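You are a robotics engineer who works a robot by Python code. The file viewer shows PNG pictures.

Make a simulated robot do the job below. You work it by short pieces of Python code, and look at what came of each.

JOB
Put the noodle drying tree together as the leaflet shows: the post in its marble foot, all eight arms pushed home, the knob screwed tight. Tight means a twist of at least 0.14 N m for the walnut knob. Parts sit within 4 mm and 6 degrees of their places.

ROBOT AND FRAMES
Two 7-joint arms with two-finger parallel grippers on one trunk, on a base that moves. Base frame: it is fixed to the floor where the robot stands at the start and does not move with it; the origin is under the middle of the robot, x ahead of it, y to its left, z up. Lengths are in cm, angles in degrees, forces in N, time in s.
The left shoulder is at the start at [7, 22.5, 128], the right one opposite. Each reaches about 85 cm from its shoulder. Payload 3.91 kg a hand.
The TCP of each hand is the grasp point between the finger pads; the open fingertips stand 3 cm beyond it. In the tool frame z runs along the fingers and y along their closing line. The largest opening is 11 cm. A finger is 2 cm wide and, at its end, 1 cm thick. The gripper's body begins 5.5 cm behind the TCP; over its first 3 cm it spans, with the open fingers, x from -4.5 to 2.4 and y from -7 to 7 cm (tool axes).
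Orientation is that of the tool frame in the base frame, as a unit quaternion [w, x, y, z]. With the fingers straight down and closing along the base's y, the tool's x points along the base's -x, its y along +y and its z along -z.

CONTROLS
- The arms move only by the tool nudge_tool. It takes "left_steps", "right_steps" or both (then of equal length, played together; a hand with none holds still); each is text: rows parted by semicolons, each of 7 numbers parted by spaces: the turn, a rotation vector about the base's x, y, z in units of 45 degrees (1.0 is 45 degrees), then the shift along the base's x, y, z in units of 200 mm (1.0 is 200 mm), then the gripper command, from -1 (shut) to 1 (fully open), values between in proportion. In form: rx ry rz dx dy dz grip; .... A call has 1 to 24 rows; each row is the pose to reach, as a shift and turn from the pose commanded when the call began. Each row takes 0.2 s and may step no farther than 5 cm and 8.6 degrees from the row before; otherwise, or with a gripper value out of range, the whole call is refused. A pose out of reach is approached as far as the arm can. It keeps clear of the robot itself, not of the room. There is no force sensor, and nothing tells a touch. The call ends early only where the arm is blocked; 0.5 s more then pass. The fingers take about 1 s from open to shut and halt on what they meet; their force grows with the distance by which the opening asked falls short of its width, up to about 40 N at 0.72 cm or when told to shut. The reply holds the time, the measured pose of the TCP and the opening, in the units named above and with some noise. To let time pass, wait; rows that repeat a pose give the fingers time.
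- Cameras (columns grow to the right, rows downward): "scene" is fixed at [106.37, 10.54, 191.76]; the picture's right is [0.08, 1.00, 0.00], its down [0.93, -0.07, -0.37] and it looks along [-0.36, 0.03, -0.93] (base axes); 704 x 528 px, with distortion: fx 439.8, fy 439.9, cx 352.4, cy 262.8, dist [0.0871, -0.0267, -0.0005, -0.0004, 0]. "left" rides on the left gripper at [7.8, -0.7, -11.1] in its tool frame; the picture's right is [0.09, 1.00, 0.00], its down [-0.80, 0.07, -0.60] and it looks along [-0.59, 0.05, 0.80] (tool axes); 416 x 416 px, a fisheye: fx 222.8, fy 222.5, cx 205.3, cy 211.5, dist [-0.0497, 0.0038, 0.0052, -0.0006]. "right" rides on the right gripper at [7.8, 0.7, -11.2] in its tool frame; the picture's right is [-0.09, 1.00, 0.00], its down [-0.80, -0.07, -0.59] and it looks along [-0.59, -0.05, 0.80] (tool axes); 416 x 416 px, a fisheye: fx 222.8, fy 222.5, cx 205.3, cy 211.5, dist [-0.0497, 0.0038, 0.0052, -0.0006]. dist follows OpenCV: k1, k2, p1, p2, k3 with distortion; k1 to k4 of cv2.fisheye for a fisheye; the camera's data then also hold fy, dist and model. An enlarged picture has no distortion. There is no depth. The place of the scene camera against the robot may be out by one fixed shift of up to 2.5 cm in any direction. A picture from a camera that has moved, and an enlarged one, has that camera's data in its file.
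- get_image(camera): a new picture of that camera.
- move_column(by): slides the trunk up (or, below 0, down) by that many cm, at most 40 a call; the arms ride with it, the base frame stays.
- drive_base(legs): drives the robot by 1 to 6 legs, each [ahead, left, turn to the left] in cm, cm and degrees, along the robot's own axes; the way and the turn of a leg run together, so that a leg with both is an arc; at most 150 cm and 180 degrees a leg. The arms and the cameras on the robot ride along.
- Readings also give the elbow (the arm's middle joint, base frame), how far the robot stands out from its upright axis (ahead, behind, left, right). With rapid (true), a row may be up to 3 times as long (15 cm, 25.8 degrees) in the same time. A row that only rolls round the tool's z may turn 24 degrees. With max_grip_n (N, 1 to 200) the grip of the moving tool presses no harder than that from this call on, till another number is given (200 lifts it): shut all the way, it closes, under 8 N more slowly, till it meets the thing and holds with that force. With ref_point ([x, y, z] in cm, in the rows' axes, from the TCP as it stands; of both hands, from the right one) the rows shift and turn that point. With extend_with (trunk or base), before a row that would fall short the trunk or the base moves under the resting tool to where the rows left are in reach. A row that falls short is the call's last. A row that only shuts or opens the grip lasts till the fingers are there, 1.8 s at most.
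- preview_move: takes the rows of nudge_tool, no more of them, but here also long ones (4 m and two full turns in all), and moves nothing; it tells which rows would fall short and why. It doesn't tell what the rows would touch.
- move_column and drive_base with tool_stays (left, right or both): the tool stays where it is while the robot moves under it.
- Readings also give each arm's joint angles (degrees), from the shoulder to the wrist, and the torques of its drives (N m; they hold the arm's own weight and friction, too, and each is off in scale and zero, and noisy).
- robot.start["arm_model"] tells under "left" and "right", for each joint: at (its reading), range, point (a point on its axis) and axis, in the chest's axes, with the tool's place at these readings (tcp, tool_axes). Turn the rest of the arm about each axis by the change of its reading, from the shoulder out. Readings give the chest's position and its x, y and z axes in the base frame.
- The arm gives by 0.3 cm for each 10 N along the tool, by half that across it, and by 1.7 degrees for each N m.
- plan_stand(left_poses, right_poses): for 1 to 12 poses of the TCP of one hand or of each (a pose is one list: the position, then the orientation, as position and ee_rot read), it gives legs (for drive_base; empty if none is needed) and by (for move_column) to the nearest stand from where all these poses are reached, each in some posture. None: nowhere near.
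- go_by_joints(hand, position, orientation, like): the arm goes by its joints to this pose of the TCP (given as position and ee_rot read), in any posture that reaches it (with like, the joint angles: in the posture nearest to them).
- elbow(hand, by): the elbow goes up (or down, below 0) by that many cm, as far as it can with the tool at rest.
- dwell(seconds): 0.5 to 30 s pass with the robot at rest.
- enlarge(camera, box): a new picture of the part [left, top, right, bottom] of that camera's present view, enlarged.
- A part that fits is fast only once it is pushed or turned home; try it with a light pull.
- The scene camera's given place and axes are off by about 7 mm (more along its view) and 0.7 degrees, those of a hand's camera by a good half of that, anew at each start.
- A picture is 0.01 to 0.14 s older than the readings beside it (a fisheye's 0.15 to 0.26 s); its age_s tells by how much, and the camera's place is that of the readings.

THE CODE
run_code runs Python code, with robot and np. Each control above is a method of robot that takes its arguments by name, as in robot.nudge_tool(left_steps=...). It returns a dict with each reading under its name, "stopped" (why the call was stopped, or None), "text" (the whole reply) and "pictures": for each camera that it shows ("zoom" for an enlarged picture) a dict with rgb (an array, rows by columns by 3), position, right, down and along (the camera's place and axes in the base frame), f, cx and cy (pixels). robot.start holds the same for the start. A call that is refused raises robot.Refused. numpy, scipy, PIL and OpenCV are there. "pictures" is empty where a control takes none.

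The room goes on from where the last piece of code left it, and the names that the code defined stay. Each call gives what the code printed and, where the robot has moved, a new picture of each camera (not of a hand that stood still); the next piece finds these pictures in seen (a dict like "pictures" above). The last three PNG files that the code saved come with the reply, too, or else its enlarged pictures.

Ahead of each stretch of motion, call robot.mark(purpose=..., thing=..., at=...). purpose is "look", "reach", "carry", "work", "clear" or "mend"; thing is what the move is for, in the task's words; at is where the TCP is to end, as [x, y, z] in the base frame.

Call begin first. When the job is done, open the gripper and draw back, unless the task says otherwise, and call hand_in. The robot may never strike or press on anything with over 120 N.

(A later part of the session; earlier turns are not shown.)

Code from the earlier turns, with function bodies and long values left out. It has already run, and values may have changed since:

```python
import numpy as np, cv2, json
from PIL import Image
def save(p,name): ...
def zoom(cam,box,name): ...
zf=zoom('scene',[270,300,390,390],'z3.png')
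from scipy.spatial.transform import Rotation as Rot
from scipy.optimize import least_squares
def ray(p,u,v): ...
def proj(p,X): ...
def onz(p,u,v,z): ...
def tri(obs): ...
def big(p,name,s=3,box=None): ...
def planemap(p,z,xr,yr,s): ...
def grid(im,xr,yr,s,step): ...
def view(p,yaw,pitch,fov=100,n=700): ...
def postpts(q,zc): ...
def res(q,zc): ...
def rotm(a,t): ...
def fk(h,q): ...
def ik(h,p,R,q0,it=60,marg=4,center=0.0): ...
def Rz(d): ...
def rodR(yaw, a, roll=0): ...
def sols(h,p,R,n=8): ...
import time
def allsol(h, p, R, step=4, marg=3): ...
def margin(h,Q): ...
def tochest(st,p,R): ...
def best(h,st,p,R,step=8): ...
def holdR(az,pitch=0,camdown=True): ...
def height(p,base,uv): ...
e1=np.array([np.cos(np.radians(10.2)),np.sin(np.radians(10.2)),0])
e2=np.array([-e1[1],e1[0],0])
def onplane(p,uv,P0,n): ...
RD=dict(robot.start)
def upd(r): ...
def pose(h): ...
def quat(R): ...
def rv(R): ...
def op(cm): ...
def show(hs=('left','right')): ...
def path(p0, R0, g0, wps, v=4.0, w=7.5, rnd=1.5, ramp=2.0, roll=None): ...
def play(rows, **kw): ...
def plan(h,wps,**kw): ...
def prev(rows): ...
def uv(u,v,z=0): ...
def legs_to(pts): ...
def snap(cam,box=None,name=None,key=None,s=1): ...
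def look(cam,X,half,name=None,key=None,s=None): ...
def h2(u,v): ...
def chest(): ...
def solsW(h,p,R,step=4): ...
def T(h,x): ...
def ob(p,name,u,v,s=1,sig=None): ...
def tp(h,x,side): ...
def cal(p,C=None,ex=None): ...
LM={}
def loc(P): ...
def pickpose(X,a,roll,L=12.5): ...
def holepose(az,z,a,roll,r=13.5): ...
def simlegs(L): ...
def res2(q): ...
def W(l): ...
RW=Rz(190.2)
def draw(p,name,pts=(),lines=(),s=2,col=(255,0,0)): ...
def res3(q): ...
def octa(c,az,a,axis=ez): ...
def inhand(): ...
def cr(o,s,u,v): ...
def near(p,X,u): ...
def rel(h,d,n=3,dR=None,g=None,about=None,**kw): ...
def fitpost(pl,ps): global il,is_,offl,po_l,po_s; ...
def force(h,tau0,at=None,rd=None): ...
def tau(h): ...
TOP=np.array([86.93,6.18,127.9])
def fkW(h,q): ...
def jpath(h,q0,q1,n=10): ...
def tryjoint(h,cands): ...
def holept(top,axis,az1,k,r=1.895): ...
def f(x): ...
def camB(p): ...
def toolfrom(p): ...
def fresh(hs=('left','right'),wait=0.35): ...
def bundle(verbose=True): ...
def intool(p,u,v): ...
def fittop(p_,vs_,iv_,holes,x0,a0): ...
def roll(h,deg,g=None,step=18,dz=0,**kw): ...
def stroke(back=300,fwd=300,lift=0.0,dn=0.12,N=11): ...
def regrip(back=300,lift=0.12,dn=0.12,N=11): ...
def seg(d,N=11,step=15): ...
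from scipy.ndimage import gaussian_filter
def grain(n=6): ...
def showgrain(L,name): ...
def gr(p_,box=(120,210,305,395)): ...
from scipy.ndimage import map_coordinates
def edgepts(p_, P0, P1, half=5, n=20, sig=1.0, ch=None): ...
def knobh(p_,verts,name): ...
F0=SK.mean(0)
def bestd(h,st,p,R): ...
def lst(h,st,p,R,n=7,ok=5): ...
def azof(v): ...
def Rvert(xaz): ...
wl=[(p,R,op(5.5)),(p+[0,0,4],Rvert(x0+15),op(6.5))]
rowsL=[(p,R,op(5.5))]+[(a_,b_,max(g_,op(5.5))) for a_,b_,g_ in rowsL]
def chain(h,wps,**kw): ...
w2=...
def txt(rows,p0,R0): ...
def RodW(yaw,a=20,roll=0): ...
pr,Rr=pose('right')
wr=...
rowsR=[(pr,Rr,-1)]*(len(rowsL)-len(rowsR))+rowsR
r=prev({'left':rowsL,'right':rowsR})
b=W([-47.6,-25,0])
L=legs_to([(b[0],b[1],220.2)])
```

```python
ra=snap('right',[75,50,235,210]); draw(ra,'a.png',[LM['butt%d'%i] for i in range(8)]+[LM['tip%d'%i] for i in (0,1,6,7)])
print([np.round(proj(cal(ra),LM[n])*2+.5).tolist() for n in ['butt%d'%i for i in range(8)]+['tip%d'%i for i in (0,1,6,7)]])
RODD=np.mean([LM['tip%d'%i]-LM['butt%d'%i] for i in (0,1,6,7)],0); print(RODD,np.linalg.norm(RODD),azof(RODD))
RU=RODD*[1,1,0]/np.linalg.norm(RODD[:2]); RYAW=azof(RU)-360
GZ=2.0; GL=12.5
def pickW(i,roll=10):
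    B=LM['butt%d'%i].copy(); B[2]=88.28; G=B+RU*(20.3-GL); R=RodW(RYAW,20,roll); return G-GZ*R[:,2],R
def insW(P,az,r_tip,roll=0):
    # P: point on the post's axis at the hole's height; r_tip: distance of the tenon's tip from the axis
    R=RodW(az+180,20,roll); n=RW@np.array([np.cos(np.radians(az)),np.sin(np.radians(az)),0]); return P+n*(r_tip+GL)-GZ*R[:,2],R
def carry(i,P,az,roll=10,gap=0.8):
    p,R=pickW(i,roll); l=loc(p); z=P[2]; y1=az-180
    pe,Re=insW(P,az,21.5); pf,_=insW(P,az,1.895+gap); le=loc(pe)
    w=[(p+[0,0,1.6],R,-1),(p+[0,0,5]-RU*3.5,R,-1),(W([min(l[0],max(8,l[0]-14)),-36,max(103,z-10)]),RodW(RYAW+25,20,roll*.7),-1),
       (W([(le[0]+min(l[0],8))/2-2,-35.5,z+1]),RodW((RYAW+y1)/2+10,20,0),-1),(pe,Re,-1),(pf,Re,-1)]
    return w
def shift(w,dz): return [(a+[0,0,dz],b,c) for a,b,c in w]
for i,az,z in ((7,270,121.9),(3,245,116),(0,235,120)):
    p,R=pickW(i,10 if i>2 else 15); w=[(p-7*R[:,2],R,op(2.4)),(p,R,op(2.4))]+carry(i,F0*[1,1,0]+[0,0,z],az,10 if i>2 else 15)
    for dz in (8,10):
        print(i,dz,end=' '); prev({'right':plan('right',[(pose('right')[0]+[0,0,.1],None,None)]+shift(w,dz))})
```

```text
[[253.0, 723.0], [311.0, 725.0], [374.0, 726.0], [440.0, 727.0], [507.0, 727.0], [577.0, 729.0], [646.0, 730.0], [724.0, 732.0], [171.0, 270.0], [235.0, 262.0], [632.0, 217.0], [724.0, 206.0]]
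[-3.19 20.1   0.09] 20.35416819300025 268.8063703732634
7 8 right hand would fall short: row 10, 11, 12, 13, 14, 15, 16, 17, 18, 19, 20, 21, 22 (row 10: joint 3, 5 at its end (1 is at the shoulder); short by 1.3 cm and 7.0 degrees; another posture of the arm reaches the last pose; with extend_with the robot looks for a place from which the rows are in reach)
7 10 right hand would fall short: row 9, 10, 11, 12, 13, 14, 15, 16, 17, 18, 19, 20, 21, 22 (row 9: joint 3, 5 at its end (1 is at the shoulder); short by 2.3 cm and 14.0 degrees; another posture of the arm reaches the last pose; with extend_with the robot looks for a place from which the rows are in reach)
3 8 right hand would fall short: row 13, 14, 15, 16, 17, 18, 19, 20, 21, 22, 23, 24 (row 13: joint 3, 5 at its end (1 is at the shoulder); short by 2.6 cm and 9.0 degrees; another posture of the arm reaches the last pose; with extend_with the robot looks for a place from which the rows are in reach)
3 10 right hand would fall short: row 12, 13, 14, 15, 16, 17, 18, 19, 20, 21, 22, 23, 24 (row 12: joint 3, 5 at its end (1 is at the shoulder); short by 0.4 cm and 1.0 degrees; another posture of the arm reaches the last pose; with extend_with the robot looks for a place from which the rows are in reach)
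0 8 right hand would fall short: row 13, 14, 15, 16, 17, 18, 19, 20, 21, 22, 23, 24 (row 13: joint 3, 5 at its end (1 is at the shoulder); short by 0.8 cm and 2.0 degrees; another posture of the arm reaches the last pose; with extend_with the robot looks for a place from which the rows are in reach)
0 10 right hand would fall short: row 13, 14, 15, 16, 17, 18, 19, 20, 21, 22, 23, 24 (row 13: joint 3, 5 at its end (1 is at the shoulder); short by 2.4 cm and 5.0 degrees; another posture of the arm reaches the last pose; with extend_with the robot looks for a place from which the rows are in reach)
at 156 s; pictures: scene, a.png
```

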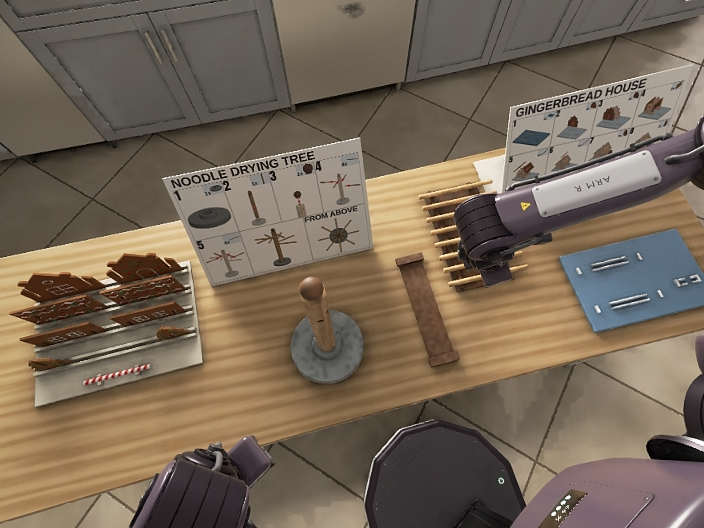

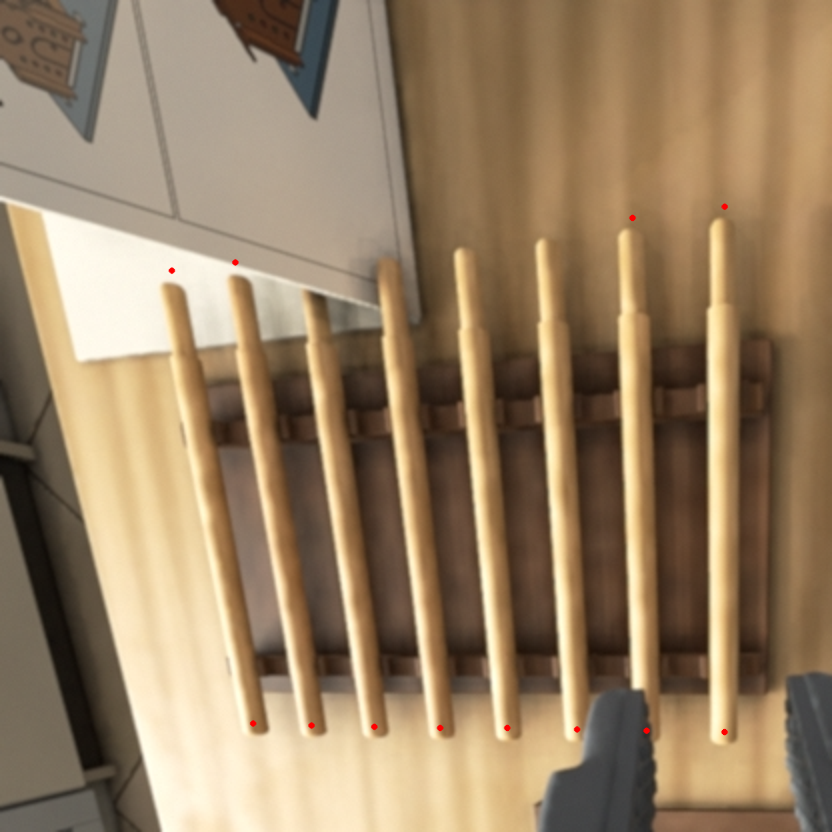

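```python
def qsel(p,R,dz=0,h='right',near=None):
    c,C=chest(); A=allsol(h,C.T@(np.array(p)+[0,0,dz]-c),C.T@R,step=3,marg=1); A=A[(A[:,1]<88)]
    if near is not None: return A[np.abs(A[:,:7]-near).sum(1).argmin(),:7]
    B=A[(A[:,4]<-15)&(A[:,5]>-55)&(A[:,2]<0)]
    if len(B)==0: B=A[A[:,2]<10] if (A[:,2]<10).any() else A
    m=margin(h,B); return B[m.argmax(),:7]
def jway(pa,Ra,pb,Rb,dz=0,n=5,g=-1,bulge=(0,0,0)):
    qa,qb=qsel(pa,Ra,dz),qsel(pb,Rb,dz); xa,Ra2,_=fkW('right',qa); xb,Rb2,_=fkW('right',qb); w=[]
    for t in np.arange(1,n)/n:
        x,R,_=fkW('right',qa+(qb-qa)*t); x=x+(1-t)*(pa-xa)+t*(pb-xb)+RW@np.array(bulge)*4*t*(1-t); w.append((x,R,g))
    return w,qa,qb
def rodends(p,R):
    d=R@np.array([np.cos(np.radians(20)),0,np.sin(np.radians(20))]); G=p+GZ*R[:,2]; return G+d*GL,G-d*(20.3-GL)
def carry(i,P,az,roll=10,gap=0.8,dz=0,r0=17,bulge=(0,-3,0),v=False):
    p,R=pickW(i,roll); pa=p+[0,0,4.5]-RU*3.5
    pe,Re=insW(P,az,r0); pf,_=insW(P,az,1.895+gap)
    w,qa,qb=jway(pa,R,pe,Re,dz,bulge=bulge)
    if v: print(np.round(qa),margin('right',qa).round(),np.round(qb),margin('right',qb).round()); [print('   ',loc(x).round(1),'tip',loc(rodends(x,Rr)[0]).round(1),'butt',loc(rodends(x,Rr)[1]).round(1)) for x,Rr,_ in w]
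    return [(p+[0,0,1.6],R,-1),(pa,R,-1)]+w+[(pe,Re,-1),(pf,Re,-1)]
for i,az,z in ((7,270,121.9),(3,245,116),(0,235,120)):
    ro=10 if i>2 else 17; p,R=pickW(i,ro)
    for dz in (8,):
        w=[(p-5*R[:,2],R,op(2.4)),(p,R,op(2.4))]+carry(i,F0*[1,1,0]+[0,0,z],az,ro,dz=dz,v=True)
        print(i,dz,end=' '); prev({'right':plan('right',[(pose('right')[0]+[0,0,.1],None,None)]+shift(w,dz))})
```

```text
[  98.   50. -132.  103.  -73.  -15.   86.] 11.0 [163. -17. 134. 130.  59.  36. -61.] 6.0
    [ -4.8   5.5 142.1] tip [  5.8   7.8 134.4] butt [-11.1   7.1 145.7]
    [-47.5 -26.3 181.1] tip [-45.5 -17.2 190.7] butt [-51.4 -30.5 176.5]
    [-44.6 -81.  160.5] tip [-45.6 -90.6 169.7] butt [-46.2 -77.4 154.3]
    [ -4.  -74.5 130.8] tip [  8.8 -77.5 128.5] butt [-11.2 -74.  129.3]
7 8 right hand would fall short: row 11, 12, 13, 14, 15, 16, 17, 18, 19, 20, 21, 22 (row 11: the arm would meet the robot's body; short by 15.3 cm and 24.0 degrees; another posture of the arm reaches the last pose; with extend_with the robot looks for a place from which the rows are in reach)
Traceback (most recent call last):
  File "code86", line 23, in <module>
    w=[(p-5*R[:,2],R,op(2.4)),(p,R,op(2.4))]+carry(i,F0*[1,1,0]+[0,0,z],az,ro,dz=dz,v=True)
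                                             ~~~~~^^^^^^^^^^^^^^^^^^^^^^^^^^^^^^^^^^^^^^^^^
  File "code86", line 17, in carry
    w,qa,qb=jway(pa,R,pe,Re,dz,bulge=bulge)
            ~~~~^^^^^^^^^^^^^^^^^^^^^^^^^^^
  File "code86", line 8, in jway
    qa,qb=qsel(pa,Ra,dz),qsel(pb,Rb,dz); xa,Ra2,_=fkW('right',qa); xb,Rb2,_=fkW('right',qb); w=[]
                         ~~~~^^^^^^^^^^
  File "code86", line 6, in qsel
    m=margin(h,B); return B[m.argmax(),:7]
                            ~~~~~~~~^^
ValueError: attempt to get argmax of an empty sequence
at 156 s; pictures: scene
```

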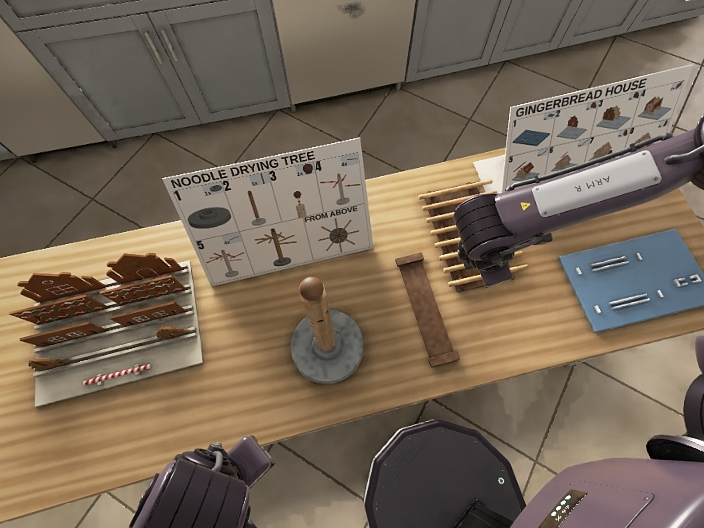

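```python
def fam(p,R,dz=0,step=5):
    c,C=chest(); A=allsol('right',C.T@(np.array(p)+[0,0,dz]-c),C.T@R,step=step,marg=1)
    return A[(A[:,1]<88)&(A[:,2]<-25)&(A[:,5]>-60)&(A[:,0]>30)]
def mg(p,R,dz=0):
    A=fam(p,R,dz); return int(margin('right',A).max()) if len(A) else -1
P0=F0*[1,1,0]
for dz in (0,8):
    print('trunk',143-dz)
    for az in (235,250,270,290,310):
        for roll in (-20,0,20):
            print('  az',az,'roll',roll,[[mg(*insW(P0+[0,0,z],az,r,roll),dz) for r in (-0.7,3,8,14)] for z in (110,117,124)])
    print('  pick',[[mg(*pickW(i,r),dz) for r in (0,10,18)] for i in range(7,-1,-1)])
```

```text
trunk 143
  az 235 roll -20 [[15, 16, 7, -1], [18, 10, 1, -1], [16, 9, -1, -1]]
  az 235 roll 0 [[20, 14, 4, -1], [17, 8, -1, -1], [15, 7, -1, -1]]
  az 235 roll 20 [[23, 16, 8, -1], [18, 11, 2, -1], [16, 9, -1, -1]]
  az 250 roll -20 [[18, 13, 5, -1], [14, 8, -1, -1], [12, 6, -1, -1]]
  az 250 roll 0 [[22, 16, 9, -1], [18, 11, 4, -1], [17, 11, 2, -1]]
  az 250 roll 20 [[30, 24, 18, 10], [26, 20, 12, -1], [23, 19, 11, 3]]
  az 270 roll -20 [[22, 18, 12, -1], [17, 12, 7, -1], [15, 10, 4, -1]]
  az 270 roll 0 [[26, 26, 23, 17], [25, 23, 19, 12], [22, 22, 13, 3]]
  az 270 roll 20 [[31, 26, 24, 16], [29, 25, 22, 16], [24, 23, 17, 11]]
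  az 290 roll -20 [[31, 29, 29, 29], [26, 24, 24, 25], [25, 23, 23, 18]]
  az 290 roll 0 [[28, 25, 27, 22], [26, 26, 23, 20], [24, 22, 18, 14]]
  az 290 roll 20 [[24, 23, 20, 17], [22, 19, 17, 12], [19, 15, 13, 7]]
  az 310 roll -20 [[29, 26, 21, 16], [28, 27, 22, 16], [29, 25, 25, 16]]
  az 310 roll 0 [[25, 24, 21, 15], [24, 24, 18, 13], [22, 19, 17, 11]]
  az 310 roll 20 [[12, 9, -1, -1], [9, 5, -1, -1], [3, -1, -1, -1]]
  pick [[20, 24, 24], [20, 23, 26], [20, 25, 28], [21, 25, 29], [22, 28, 33], [-1, 30, 44], [-1, 4, 32], [-1, -1, -1]]
trunk 135
  az 235 roll -20 [[17, 10, -1, -1], [16, 9, -1, -1], [17, 11, 1, -1]]
  az 235 roll 0 [[15, 9, -1, -1], [15, 8, -1, -1], [18, 10, 1, -1]]
  az 235 roll 20 [[18, 11, 2, -1], [17, 9, -1, -1], [18, 11, 2, -1]]
  az 250 roll -20 [[14, 6, -1, -1], [12, 5, -1, -1], [14, 7, -1, -1]]
  az 250 roll 0 [[19, 11, 3, -1], [17, 10, 2, -1], [20, 13, 5, -1]]
  az 250 roll 20 [[26, 19, 12, -1], [24, 18, 10, 3], [26, 20, 13, 6]]
  az 270 roll -20 [[16, 12, 7, -1], [16, 10, 5, -1], [17, 12, 7, -1]]
  az 270 roll 0 [[27, 23, 18, 14], [20, 22, 13, 7], [24, 21, 15, 3]]
  az 270 roll 20 [[27, 25, 21, 14], [25, 22, 18, 11], [21, 16, 13, 6]]
  az 290 roll -20 [[26, 24, 24, 23], [25, 23, 19, 15], [26, 21, 19, 6]]
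  az 290 roll 0 [[27, 24, 23, 18], [25, 22, 18, 11], [21, 19, 16, 9]]
  az 290 roll 20 [[20, 17, 16, 12], [18, 16, 13, 4], [13, 12, 7, -1]]
  az 310 roll -20 [[30, 28, 21, 16], [26, 26, 26, 16], [26, 26, 22, 17]]
  az 310 roll 0 [[23, 23, 17, 12], [19, 18, 16, 11], [17, 16, 12, 6]]
  az 310 roll 20 [[9, 4, -1, -1], [2, -1, -1, -1], [2, 1, -1, -1]]
  pick [[14, 16, 16], [16, 16, 18], [15, 19, 18], [14, 17, 20], [16, 18, 22], [14, 19, 24], [-1, 24, 27], [-1, 6, 30]]
at 156 s; pictures: none, as the robot has not moved
```

```python
def qsel(p,R,dz=0):
    A=fam(p,R,dz,3); 
    if len(A)==0:
        c,C=chest(); A=allsol('right',C.T@(np.array(p)+[0,0,dz]-c),C.T@R,step=3,marg=1); A=A[(A[:,1]<88)&(A[:,2]<20)]
    return A[margin('right',A).argmax(),:7]
HP=[([x,y,3],0.6) for x in(-1,1) for y in(-2,2)]+[([0,y,-7],2.8) for y in(-5,0,5)]+[([0,y,-10.5],3.0) for y in(-5,0,5)]+[([-3,0,-7],2.3),([8.3,0,-12],2.5),([0,0,-15],4.5),([0,0,-19],5),([0,0,-1],2.5)]
RODS=[]   # inserted arms: (azimuth, z)
def segd(X,a,b):
    t=np.clip((X-a)@(b-a)/((b-a)@(b-a)),0,1); return np.linalg.norm(X-a-t[:,None]*(b-a),axis=1)
def locs(X): d=X-F0; return np.stack([-d@e1,-d@e2,X[:,2]],1)
def clear(p,R,rod=True):
    X=[p+R@np.array(x,float) for x,r in HP]; r=[r for x,r in HP]
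    if rod:
        a,b=rodends(p,R); X+=[a+(b-a)*t for t in np.linspace(0,1,9)]; r+=[.6]*9
    X=locs(np.array(X)); r=np.array(r); D={}
    D['post']=(segd(X,np.array([0,0,86.]),np.array([0,0,130.]))-2.1-r).min()
    D['rods']=min([(segd(X,np.array([0,0,z]),np.array([19.5*np.cos(np.radians(a)),19.5*np.sin(np.radians(a)),z]))-.6-r).min() for a,z in RODS]+[99])
    for n,y0,y1 in(('N',-17.5,25),('G',-95,-50.8)):
        u=np.array([.44,0,.898]); o=np.array([21.3,0,86]); s=np.clip((X-o)@u,0,32); Q=o+s[:,None]*u; Q[:,1]=np.clip(X[:,1],y0,y1); D[n]=(np.linalg.norm(X-Q,axis=1)-r).min()
    D['rack']=(X[:,2]-r-89).min()
    return D
def report(rows,rod=True,skip=(0,0)):
    L=[clear(p,R,rod) for p,R,g in rows[skip[0]:len(rows)-skip[1]]]; return {k:round(float(min(d[k] for d in L)),1) for k in L[0]}
def jway(pa,Ra,pb,Rb,g=-1,rod=True,n=6,need=3.0):
    qa,qb=qsel(pa,Ra),qsel(pb,Rb); xa=fkW('right',qa)[0]; xb=fkW('right',qb)[0]; ts=np.arange(1,2*n)/(2*n); base=[]
    for t in ts:
        x,R,_=fkW('right',qa+(qb-qa)*t); base.append((x+(1-t)*(pa-xa)+t*(pb-xb),R))
    cands=sorted([np.array([bx,by,bz]) for bx in(-6,-3,0,3,6) for by in(-9,-6,-3,0,3) for bz in(-6,-3,0,3,6,9,12)],key=lambda b:b@b); bestc=None
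    for b in cands:
        w=[(x+RW@b*4*t*(1-t),R,g) for (x,R),t in zip(base,ts)]; c=min(report(w,rod).values())
        if c>=need and min(mg(x,R) if len(fam(x,R)) else (9 if margin('right',qa+(qb-qa)*t)>9 and b@b==0 else -1) for (x,R,_),t in list(zip(w,ts))[1::2])>=7: bestc=(b,w,c); break
    if bestc is None: raise RuntimeError('no path')
    print('  bulge',bestc[0],'clear',bestc[2],np.round(qa),np.round(qb)); return bestc[1][1::2]
def carry(pp,Rp,P,az,roll,gap=0.8,r0=7.5):
    pa=pp+[0,0,5]-RU*3.5; pe,Re=insW(P,az,r0,roll); pf,_=insW(P,az,1.895+gap,roll)
    return [(pp+[0,0,1.6],Rp,-1),(pa,Rp,-1)]+jway(pa,Rp,pe,Re)+[(pe,Re,-1),(pf,Re,-1)]
for i,az,z,ri,rods in ((7,270,121.9,0,[]),(6,290,110,0,[(200,122)]),(4,290,118,0,[(20,122),(110,110),(200,114)]),(3,255,116,20,[(30,122),(120,110),(210,114),(300,118)])):
    RODS[:]=rods; p,R=pickW(i,10); w=[(p-5*R[:,2],R,op(2.4)),(p,R,op(2.4))]+carry(p,R,P0+[0,0,z],az,ri)
    print([loc(x[0]).round().tolist() for x in w]); prev({'right':plan('right',w)})
RODS[:]=[]
print([mg_ for mg_ in [(az,int(margin('left',solsW('left',W([0,0,102.3])-holdR(az)[:,2]@RW.T,RW@holdR(az))).max(initial=-1))) for az in (105,110,115,120,180,200,210,220)]])
```

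```text
bulge [0 0 0] clear 4.4 [  82.   47. -125.   92.  -67.  -21.   81.] [ 132.   65. -126.  126.  -62.   15.  -88.]
[[6.0, -38.0, 95.0], [6.0, -39.0, 90.0], [6.0, -39.0, 92.0], [7.0, -36.0, 95.0], [7.0, -32.0, 100.0], [7.0, -29.0, 104.0], [6.0, -26.0, 109.0], [5.0, -24.0, 114.0], [3.0, -22.0, 119.0], [-0.0, -21.0, 124.0], [0.0, -16.0, 124.0]]
every row is in reach
  bulge [0 0 0] clear 3.1 [  82.   46. -124.   84.  -66.  -17.   75.] [ 102.   57. -117.  100.  -56.   15. -125.]
[[9.0, -38.0, 95.0], [10.0, -40.0, 90.0], [10.0, -40.0, 92.0], [10.0, -36.0, 95.0], [10.0, -33.0, 97.0], [10.0, -30.0, 99.0], [9.0, -27.0, 102.0], [9.0, -24.0, 105.0], [8.0, -22.0, 108.0], [7.0, -19.0, 112.0], [5.0, -15.0, 112.0]]
every row is in reach
  bulge [0 0 0] clear 3.9 [  81.   40. -125.   66.  -63.   -9.   65.] [ 119.   57. -124.  104.  -60.   23. -120.]
[[17.0, -38.0, 95.0], [17.0, -40.0, 90.0], [17.0, -40.0, 92.0], [17.0, -36.0, 95.0], [17.0, -33.0, 99.0], [16.0, -29.0, 102.0], [15.0, -26.0, 107.0], [13.0, -23.0, 111.0], [10.0, -21.0, 116.0], [7.0, -19.0, 120.0], [5.0, -15.0, 120.0]]
every row is in reach
  bulge [ 0 -3  3] clear 3.1 [  78.   36. -122.   54.  -63.   -6.   57.] [  97.   72. -100.  125.  -62.   15.  -75.]
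[[20.0, -38.0, 95.0], [21.0, -40.0, 90.0], [21.0, -40.0, 92.0], [21.0, -36.0, 95.0], [17.0, -34.0, 98.0], [14.0, -31.0, 102.0], [10.0, -28.0, 106.0], [5.0, -25.0, 111.0], [1.0, -22.0, 115.0], [-5.0, -20.0, 118.0], [-3.0, -16.0, 118.0]]
every row is in reach
[(105, 17), (110, 31), (115, 40), (120, 45), (180, 45), (200, 30), (210, 22), (220, 12)]
at 156 s; pictures: scene
```

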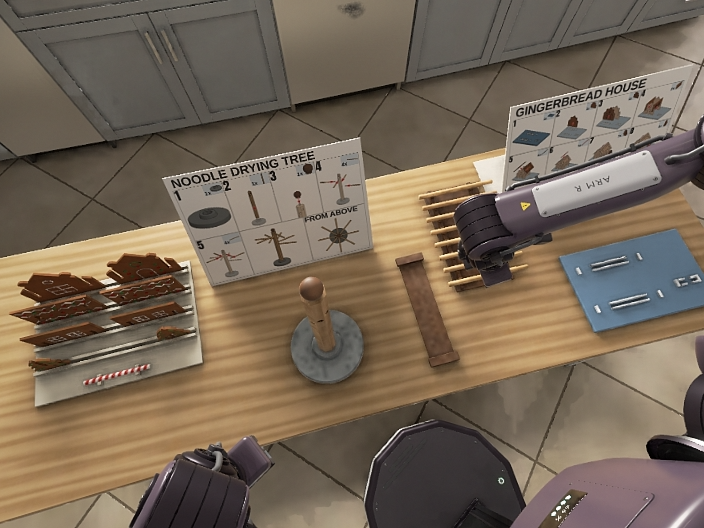

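```python
def circfit(p_,C,Rr,z,angs,half,kind,sig=1.2):
    c=cal(p_); A=np.asarray(p_['rgb'],float)
    feat=gaussian_filter((A[...,0]-A[...,2])/(A.sum(2)+10) if kind=='sat' else np.log(A[...,1]+5),sig)
    C=np.array([C[0],C[1],z]); o=c['position']; pts=[]
    def ring(C,an):
        if kind=='sat': return C+Rr*np.stack([np.cos(an),np.sin(an),0*an],1)
        d=(C-o)/np.linalg.norm(C-o); x=np.cross(d,[0,1,0]);x/=np.linalg.norm(x);x*=np.sign(x[0]);y=np.cross(x,d);y*=np.sign(y[1]); return C+Rr*(np.cos(an)[:,None]*x+np.sin(an)[:,None]*y)
    for it in range(2):
        U=proj(c,ring(C,angs)); u0=proj(c,C); N=(U-u0)/np.linalg.norm(U-u0,axis=1)[:,None]; s=np.arange(-half,half,.25); E=[]
        for u,n in zip(U,N):
            Q=u+s[:,None]*n; v=np.gradient(map_coordinates(feat,[Q[:,1],Q[:,0]],order=1,mode='nearest')); E.append(Q[(v if kind=='sat' else np.abs(v)).argmax()])
        E=np.array(E); r=least_squares(lambda x:((proj(c,ring(np.r_[x,z],angs))-E)*N).sum(1),C[:2],loss='cauchy',f_scale=1.); C=np.r_[r.x,z]; half=max(4,half/3)
    return C,np.median(np.abs(r.fun)),ring(C,angs)
TREE=dict(foot=P0+[0,0,88.3],knob=P0+[0,0,129.85],az0=315.6)   # az0: azimuth of the top hole
def findtree(name=None):
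    a=look('scene',TREE['foot'],50); Cf,ef,rf=circfit(a,TREE['foot'],8.5,88.0,np.radians(np.arange(0,360,6)),22,'sat')
    b=look('scene',TREE['knob'],36); Ck,ek,rk=circfit(b,TREE['knob'],1.79,129.85,np.radians(np.arange(0,360,8)),45,'lum')
    print('foot',loc(Cf),round(ef,2),'knob',loc(Ck),round(ek,2)); TREE['foot']=Cf;TREE['knob']=Ck
    if name:
        draw(a,'t1.png',list(rf),s=1);draw(b,'t2.png',list(rk),s=1); I=np.hstack([np.array(Image.open('t1.png')),np.array(Image.open('t2.png'))]); Image.fromarray(I).save(name)
        import os; os.remove('t1.png'); os.remove('t2.png')
    return a,b
a,b=findtree('a.png')
c0=circfit(zf,F0,8.5,88.0,np.radians(np.arange(0,360,6)),22,'sat'); print('foot at start',loc(c0[0]),c0[1])
```

```text
foot [-0.08  0.02 88.  ] 1.37 knob [ -0.01   0.   129.85] 0.8
foot at start [ 0.09  0.04 88.  ] 0.45725245549984167
at 156 s; pictures: a.png
```

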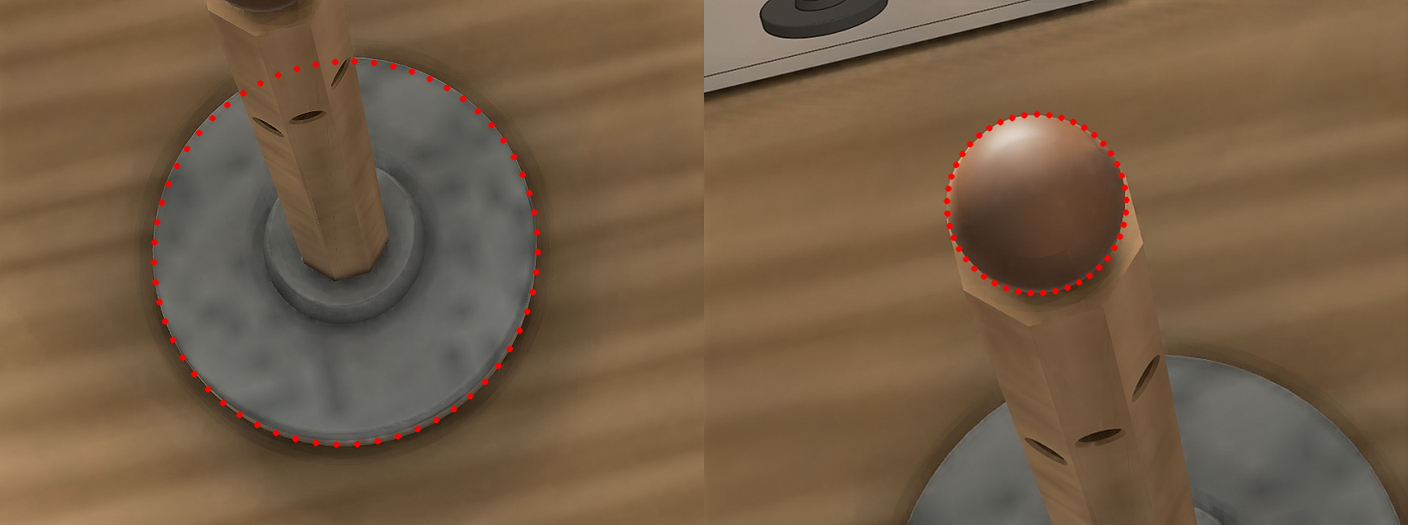

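```python
HZ=102.3
def holdW(az,P=None,back=0):
    R=RW@holdR(az); P=P0+[0,0,HZ] if P is None else P; return P-(1.0+back)*R[:,2],R
wL=[(W([-16,6,110]),RW@holdR(176,45),op(6.5)),(*holdW(180.6,back=8),op(6.5)),(*holdW(180.6),op(6.5))]
p,R=pickW(7,10); wR=[(p-5*R[:,2],R,op(2.5))]
rows={'left':plan('left',wL,v=3,w=7),'right':plan('right',wR,v=2.5)}
print([loc(x[0]).round(1).tolist() for x in rows['left']][::2]); r=prev(rows)
if 'every row' in r['text']:
    rows['left']+=rows['left'][-1:]
    play(rows); time.sleep(.4); show()
    def lines_post(z0,z1,az,P=P0): 
        O=octa(P*[1,1,0],190.2+az,1.893); return [(x+[0,0,z0],x+[0,0,z1]) for x in O]
    hp=snap('left',[105,40,305,240]); draw(hp,'a.png',[],[l for l in lines_post(90.4,105,180.6) if azof(l[0]-P0)>100 and azof(l[0]-P0)<260])
    rp=snap('right',[110,20,330,240]); draw(rp,'b.png',[LM['tip7'],LM['tip6'],LM['butt7'],LM['butt6']])
```

```text
[[-21.6, 15.4, 121.4], [-20.3, 13.2, 118.7], [-18.8, 10.7, 115.7], [-17.3, 8.3, 112.7], [-15.8, 5.9, 109.9], [-13.7, 4.0, 107.5], [-11.6, 2.2, 105.2], [-9.5, 0.4, 102.9], [-4.5, -0.0, 102.3], [-1.0, -0.0, 102.3]]
Traceback (most recent call last):
  File "code90", line 7, in <module>
    print([loc(x[0]).round(1).tolist() for x in rows['left']][::2]); r=prev(rows)
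                                                                       ~~~~^^^^^^
  File "code17", line 54, in prev
    r=robot.preview_move(**d); print(r['text']); return r
Refused: give rows for one hand, or as many for the one as for the other
at 156 s; pictures: none, as the robot has not moved
```

```python
def pad(rows):
    n=max(len(v) for v in rows.values()); return {h:v+[v[-1]]*(n-len(v)) for h,v in rows.items()}
def lines_post(z0,z1,az,P=P0): 
    O=octa(P*[1,1,0],190.2+az,1.893); return [(x+[0,0,z0],x+[0,0,z1]) for x in O]
rows=pad(rows); r=prev(rows)
if 'every row' in r['text']:
    rows['left']+=rows['left'][-1:]
    play(rows); time.sleep(.4); show()
    hp=snap('left',[105,40,305,240]); draw(hp,'a.png',[],[l for l in lines_post(90.4,105,180.6) if azof(l[0]-P0)>100 and azof(l[0]-P0)<260])
    rp=snap('right',[110,20,330,240]); draw(rp,'b.png',[LM['tip7'],LM['tip6'],LM['butt7'],LM['butt6']])
```

```text
every row is in reach
left [ 88.04   7.18 102.45] x [-0.  0. -1.] z [-0.98 -0.19 -0.  ] open 6.47 q [41.4, 21.9, -111.2, 75.7, 61.6, -13.9, 55.3] elbow [131.03, -1.38, 121.27]
right [75.03 42.92 94.9 ] x [-0.09  0.94  0.33] z [-0.21  0.31 -0.93] open 2.59 q [80.3, 52.1, -124.0, 94.6, -65.8, -23.8, 79.0] elbow [80.36, 56.71, 138.59]
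t 161.4 base [129.13, 39.48, -139.5] chest [129.06, 39.08, 143.11]
at 161 s; pictures: scene, right, left, a.png, b.png
```

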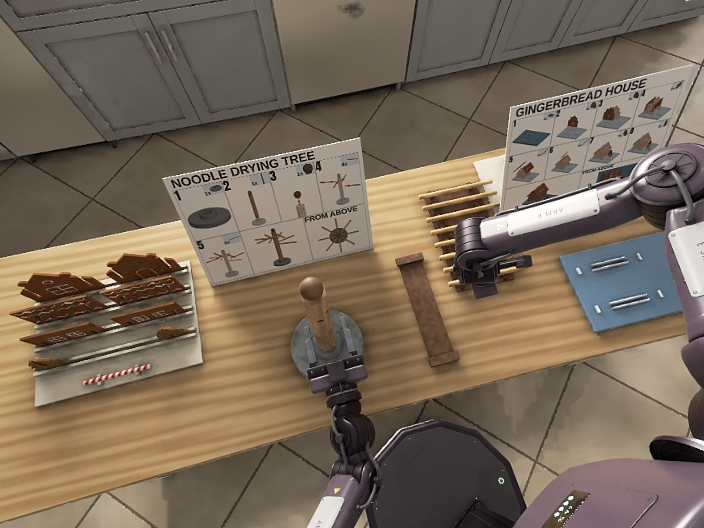

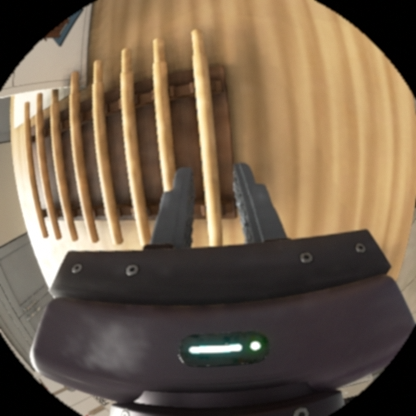

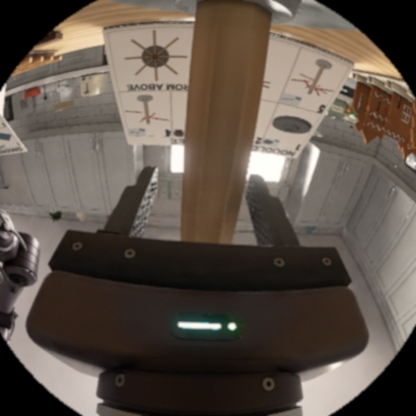

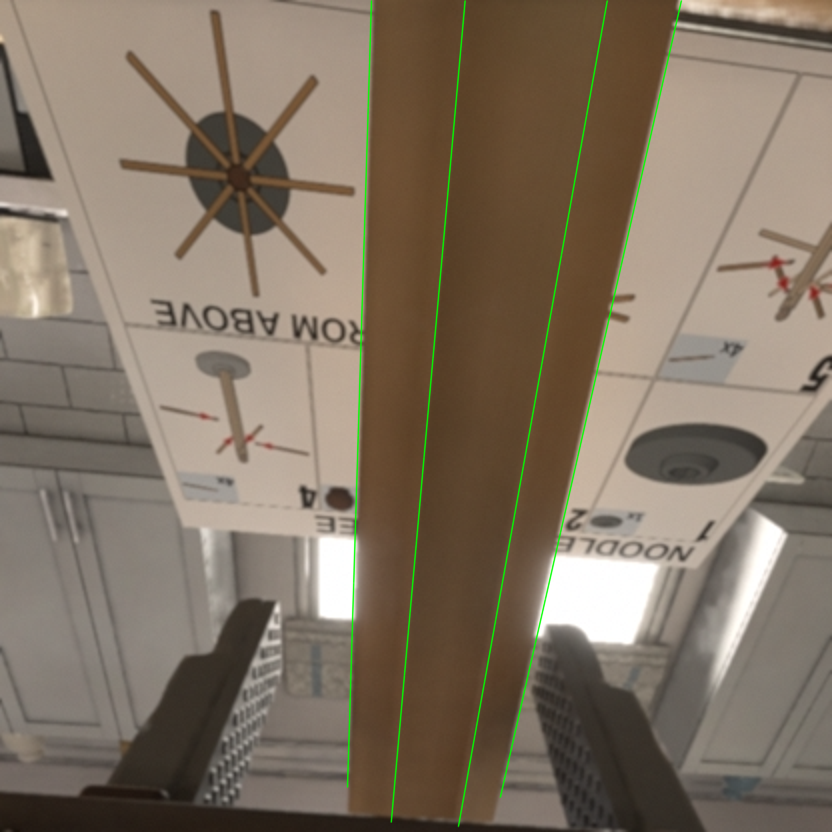

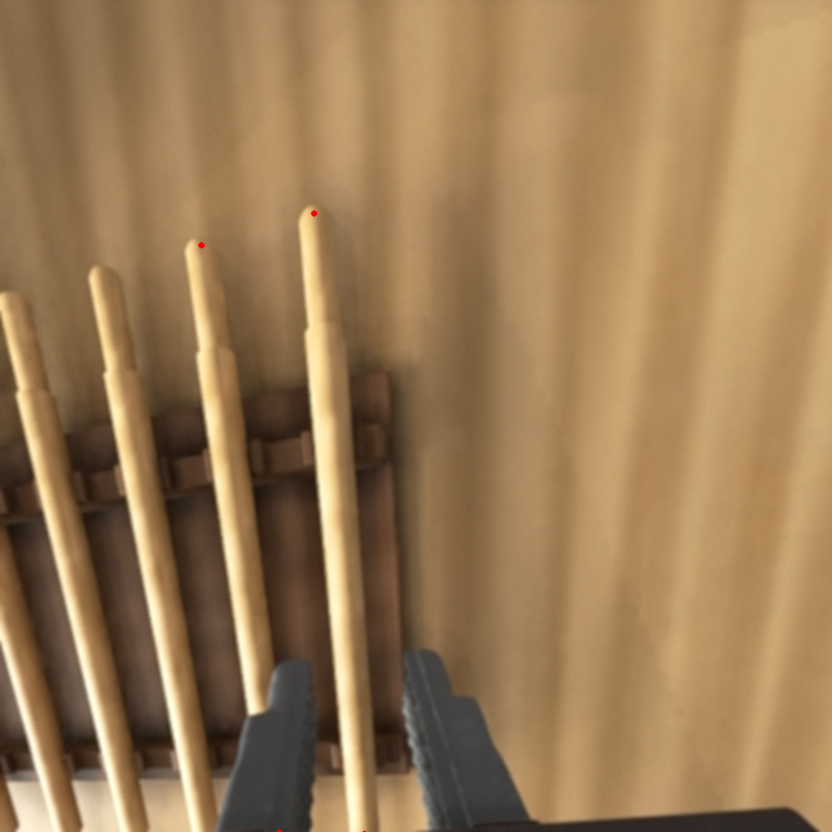

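```python
fresh(); ph,Rh=holdW(180.6); p,R=pickW(7,10)
print(ph-pose('left')[0],p-pose('right')[0])
rl=plan('left',[(ph,Rh,op(5))],v=.4); rr=plan('right',[(p-3*R[:,2],R,op(2.5)),(p,R,op(2.5))],v=1.5)
rows=pad({'left':rl,'right':rr}); rows['left']+=[(ph,Rh,-1)]*2; play(pad(rows)); fresh(); show()
rp=snap('right',[110,10,330,230]); a_,b_=rodends(*toolfrom(rp)); draw(rp,'a.png',[LM['tip7']],[(a_,b_)])
a,b=findtree(); print(tau('left'))
```

```text
[-0.16 -0.62 -0.07] [-1.28  1.15 -4.73]
left [ 88.31   6.5  102.32] x [-0.  0. -1.] z [-0.98 -0.18 -0.  ] open 3.81 q [42.8, 22.6, -112.4, 75.4, 61.2, -13.8, 57.5] elbow [130.8, -1.58, 121.98]
right [73.66 44.   90.09] x [-0.09  0.94  0.34] z [-0.21  0.31 -0.93] open 2.59 q [74.1, 48.7, -124.9, 85.1, -58.7, -22.8, 74.2] elbow [80.53, 55.37, 136.16]
t 164.0 base [129.13, 39.48, -139.5] chest [129.05, 39.11, 143.09]
foot [ 0.13  0.03 88.  ] 0.4 knob [  0.11   0.5  129.85] 0.94
[12.46  0.73  6.23  3.89  2.16  0.45 -0.11]
at 164 s; pictures: scene, right, left, a.png
```

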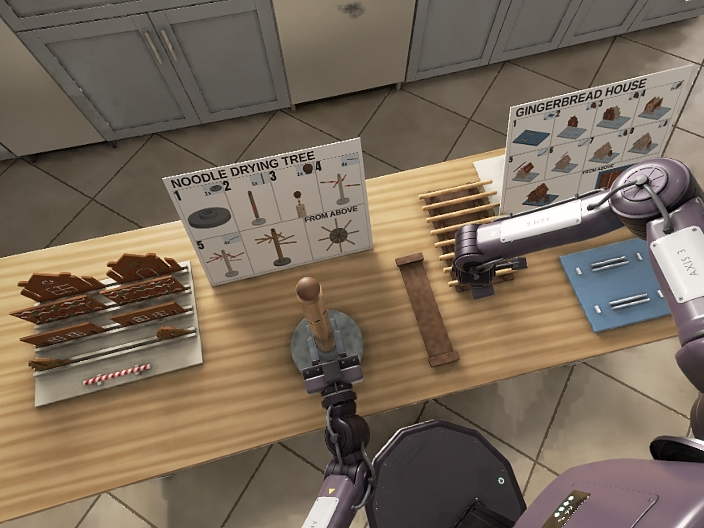

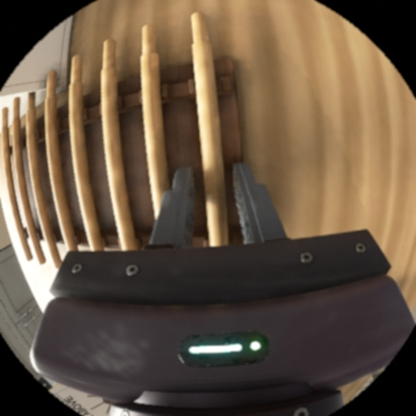

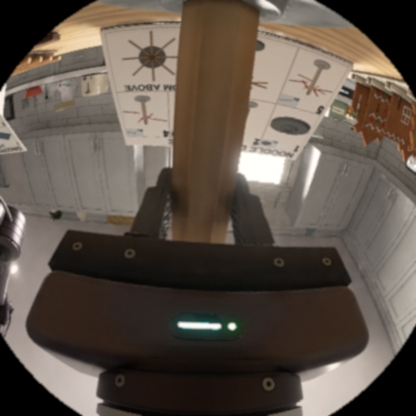

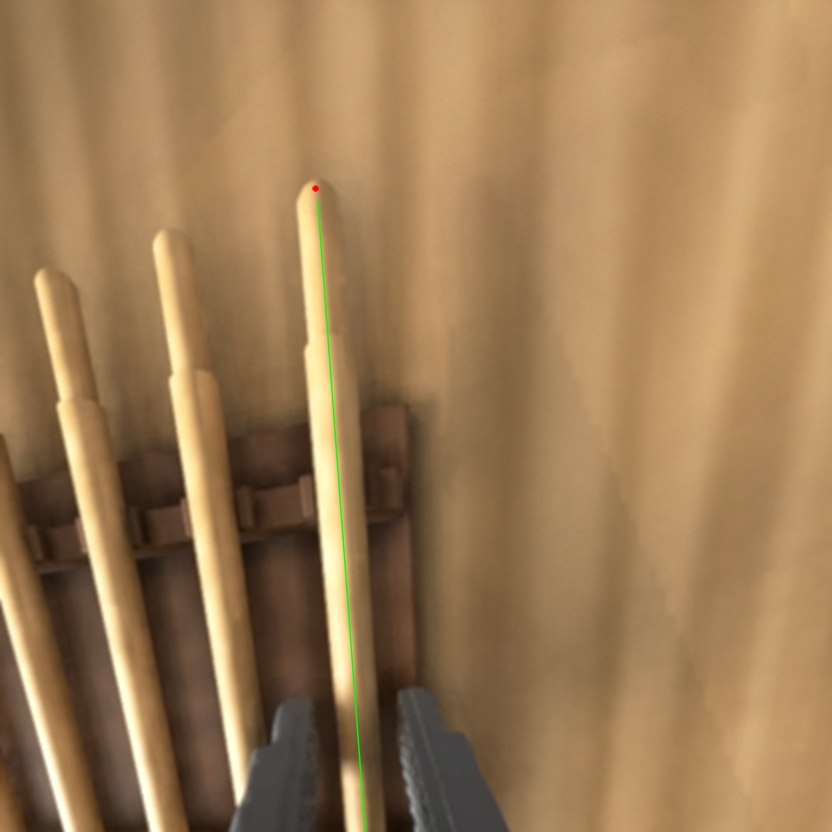

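```python
def HOLEZ(j): return 127.88-4.03-1.975*j
def axisat(z):
    a=TREE['foot']*[1,1,0]+[0,0,88.6]; b=TREE['knob']; return a+(b-a)*(z-a[2])/(b[2]-a[2])
def holeaz(j): return (TREE['az0']-45*j)%360
def grab(i,roll):
    p,R=pickW(i,roll); play({'right':[(p,R,op(2.0)),(p,R,-1),(p,R,-1)]}); print('grip',RD['right_opening'],pose('right')[0]-p); return p,R
def gocarry(p,R,j,roll,gap=0.7):
    P=axisat(HOLEZ(j)); w=carry(p,R,P,holeaz(j),roll,gap)
    robot.mark(purpose='carry',thing='arm',at=w[-1][0].tolist())
    r1=plan('right',w[:-1]+[(w[-1][0]+(w[-2][0]-w[-1][0])*0.25,w[-1][1],-1)],v=3,w=8); r2=path(*r1[-1],[w[-1]],v=0.8,rnd=1)
    rows=r1+r2+r2[-1:]; print(len(rows),report(rows,skip=(4,8)))
    if 'every row' in prev({'right':rows})['text']: play({'right':rows}); time.sleep(.4); return True
p,R=grab(7,10)
fresh(['right']); g1=snap('right',[167,2,227,62]); big(g1,'c.png',2); TG=toolfrom(g1)
if 0.9<RD['right_opening']<1.3 and gocarry(p,R,1,0):
    fresh(); show(['right'])
    def hover(j,tag=''):
        P=axisat(HOLEZ(j)); A=np.radians(190.2+holeaz(j)); n=np.array([np.cos(A),np.sin(A),0]); Hc=P+1.893*n
        hr=snap('right',[162,0,232,70]); hs=look('scene',Hc,24); return hr,hs,Hc,n
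    hr,hs,Hc,n=hover(1); a_,b_=rodends(*toolfrom(hr))
    draw(hr,'a.png',[Hc,a_]); draw(hs,'b.png',[Hc,a_],s=1)
```

```text
grip 1.09 [0.05 0.06 0.09]
  bulge [0 0 0] clear 4.3 [  82.   46. -126.   90.  -66.  -20.   81.] [ 129.   64. -123.  123.  -62.   15.  -89.]
33 {'post': 6.7, 'rods': 99.0, 'N': 12.5, 'G': 13.4, 'rack': 4.5}
every row is in reach
right [ 83.84  21.58 123.79] x [ 0.18 -0.92  0.34] z [ 0.06 -0.33 -0.94] open 1.09 q [119.2, 56.0, -113.5, 118.9, -62.7, 13.4, -84.9] elbow [81.36, 59.5, 151.44]
t 172.6 base [129.13, 39.48, -139.5] chest [128.86, 39.2, 143.07]
at 173 s; pictures: scene, right, left, c.png, a.png, b.png
```

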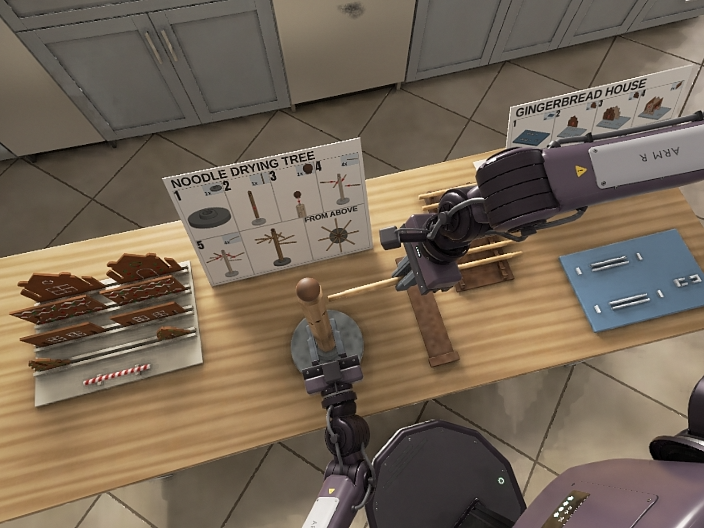

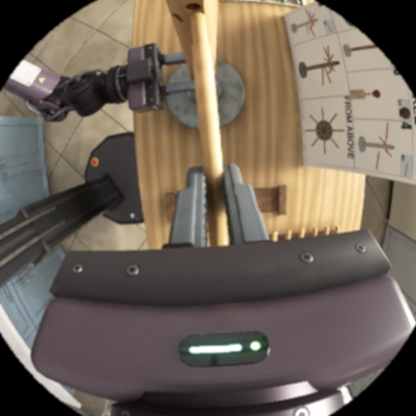

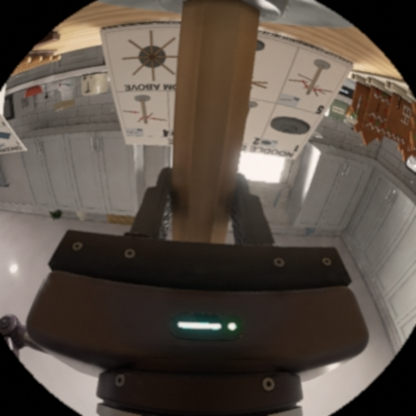

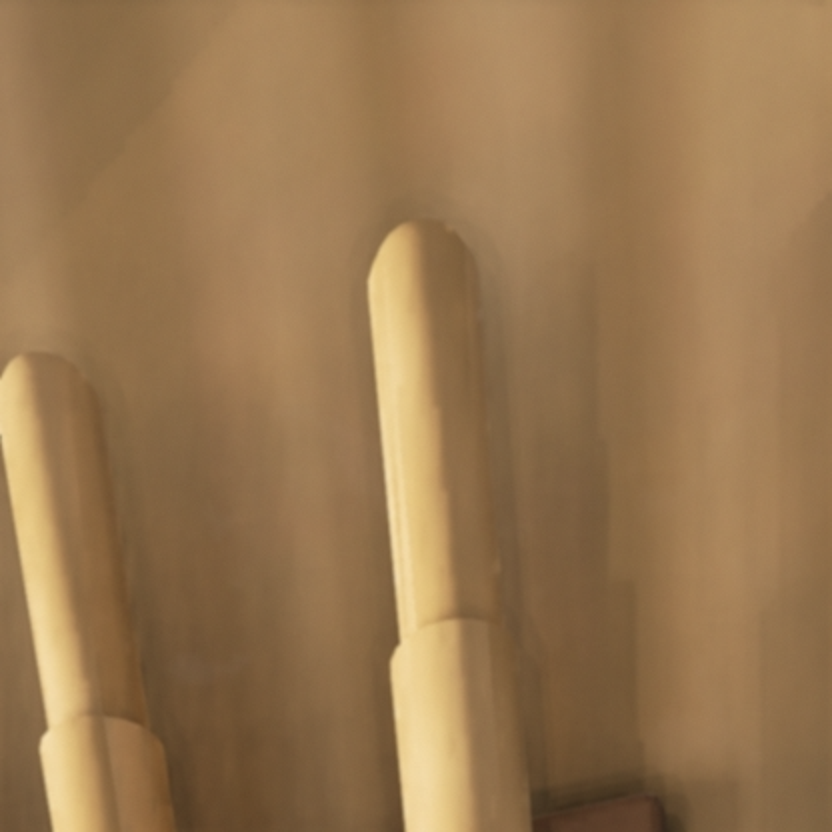

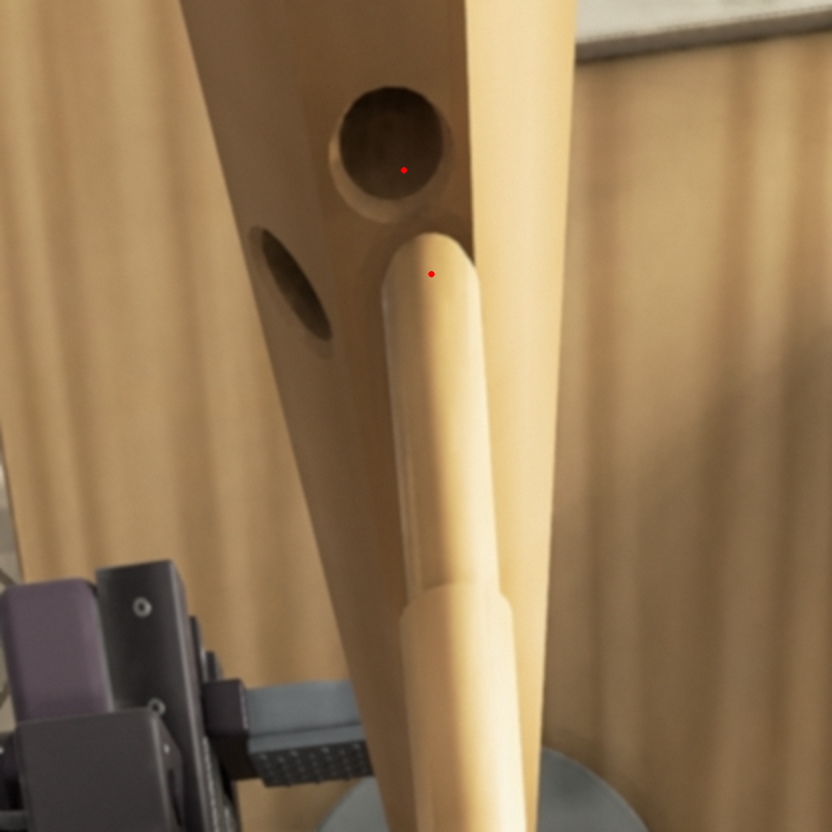

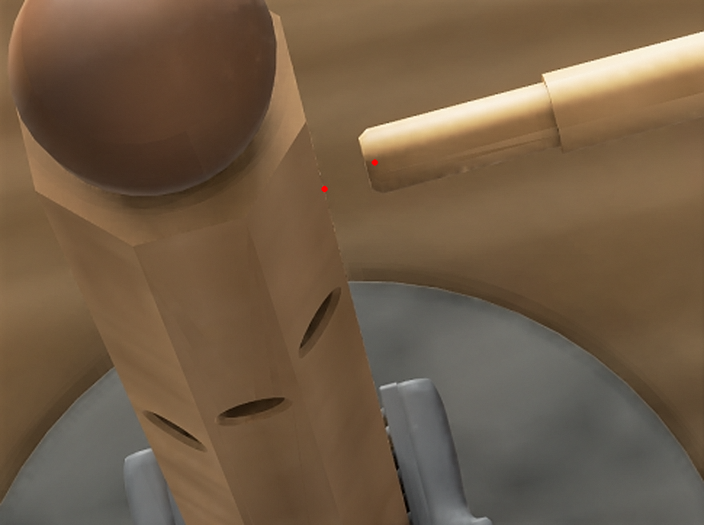

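```python
def treegeom(x):
    top=np.array([x[0],x[1],127.88]); ax=top-(TREE['foot']*[1,1,0]+[0,0,88.6]); ax/=np.linalg.norm(ax)
    V_=octa(top,190.2+x[2],1.893,ax); Hs=[]; Ns=[]
    for j in range(8):
        A=np.radians(190.2+x[2]-45*j); n=np.array([np.cos(A),np.sin(A),0]); n-=ax*(n@ax); n/=np.linalg.norm(n); Hs.append(top-ax*(4.03+1.975*j)+1.893*n); Ns.append(n)
    return V_,np.array(Hs),np.array(Ns),ax,top
def align(j,hr,hs,rh,rt_,sverts,sholes,stip):
    cs,cr_=cal(hs),cal(hr); x0=np.r_[axisat(127.88)[:2],TREE['az0']]
    V_,Hs,Ns,ax,top=treegeom(x0); iv=[np.linalg.norm(proj(cs,V_)-u,axis=1).argmin() for u in sverts]
    def f(x):
        V_,Hs,Ns,ax,top=treegeom(x); r=[(x[2]-x0[2])/2]
        for i,u in zip(iv,sverts): r+=list(proj(cs,V_[i])-u)
        for k,u in sholes.items(): r+=list(proj(cs,Hs[k])-u)
        return r
    s=least_squares(f,x0); V_,Hs,Ns,ax,top=treegeom(s.x); n=Ns[j]; t=np.cross(ax,n)
    print('post',loc(top),'az0',round(s.x[2],2),'res',np.abs(s.fun).max().round(1))
    o,d=ray(cr_,*h2(*rh)); Hr=o+d*((Hs[j]-o)@d); print('hole right-scene',Hr-Hs[j])
    def g(y):
        D=y[0]*n+y[1]*t+y[2]*ax
        return np.r_[(proj(cr_,Hr+D)-h2(*rt_))/0.8,(proj(cs,Hs[j]+D)-stip)/2.0]
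    s2=least_squares(g,[.7,0,0]); print('gap,side,up',np.round(s2.x,3).tolist(),'res',s2.fun)
    TREE['az0']=s.x[2]; TREE['knob']=top+ax*1.97
    p,R=toolfrom(hr); a_,b_=rodends(p,R); u=(a_-b_)/np.linalg.norm(a_-b_); print('tip vs nominal (tool)',R.T@(Hr+s2.x@np.array([n,t,ax])-a_),'angle',rv(Rot.from_rotvec(np.cross(u,-n)).as_matrix()))
    return s2.x,n,t,ax,Hs[j]
D,n,tv,ax,Hc=align(1,hr,hs,(391,154),(431,276),[(35,190),(135,246),(252,222),(305,123)],{2:(319,322),3:(253,410),4:(175,430)},(366,163))
```

```text
post [  0.02   0.47 127.88] az0 315.0 res 5.1
hole right-scene [ 0.02 -0.07  0.06]
gap,side,up [0.726, 0.33, -0.295] res [ 1.25 -0.51  1.6   2.17]
tip vs nominal (tool) [0.07 0.02 0.27] angle [ 0.58  0.11 -0.58]
at 173 s; pictures: none, as the robot has not moved
```

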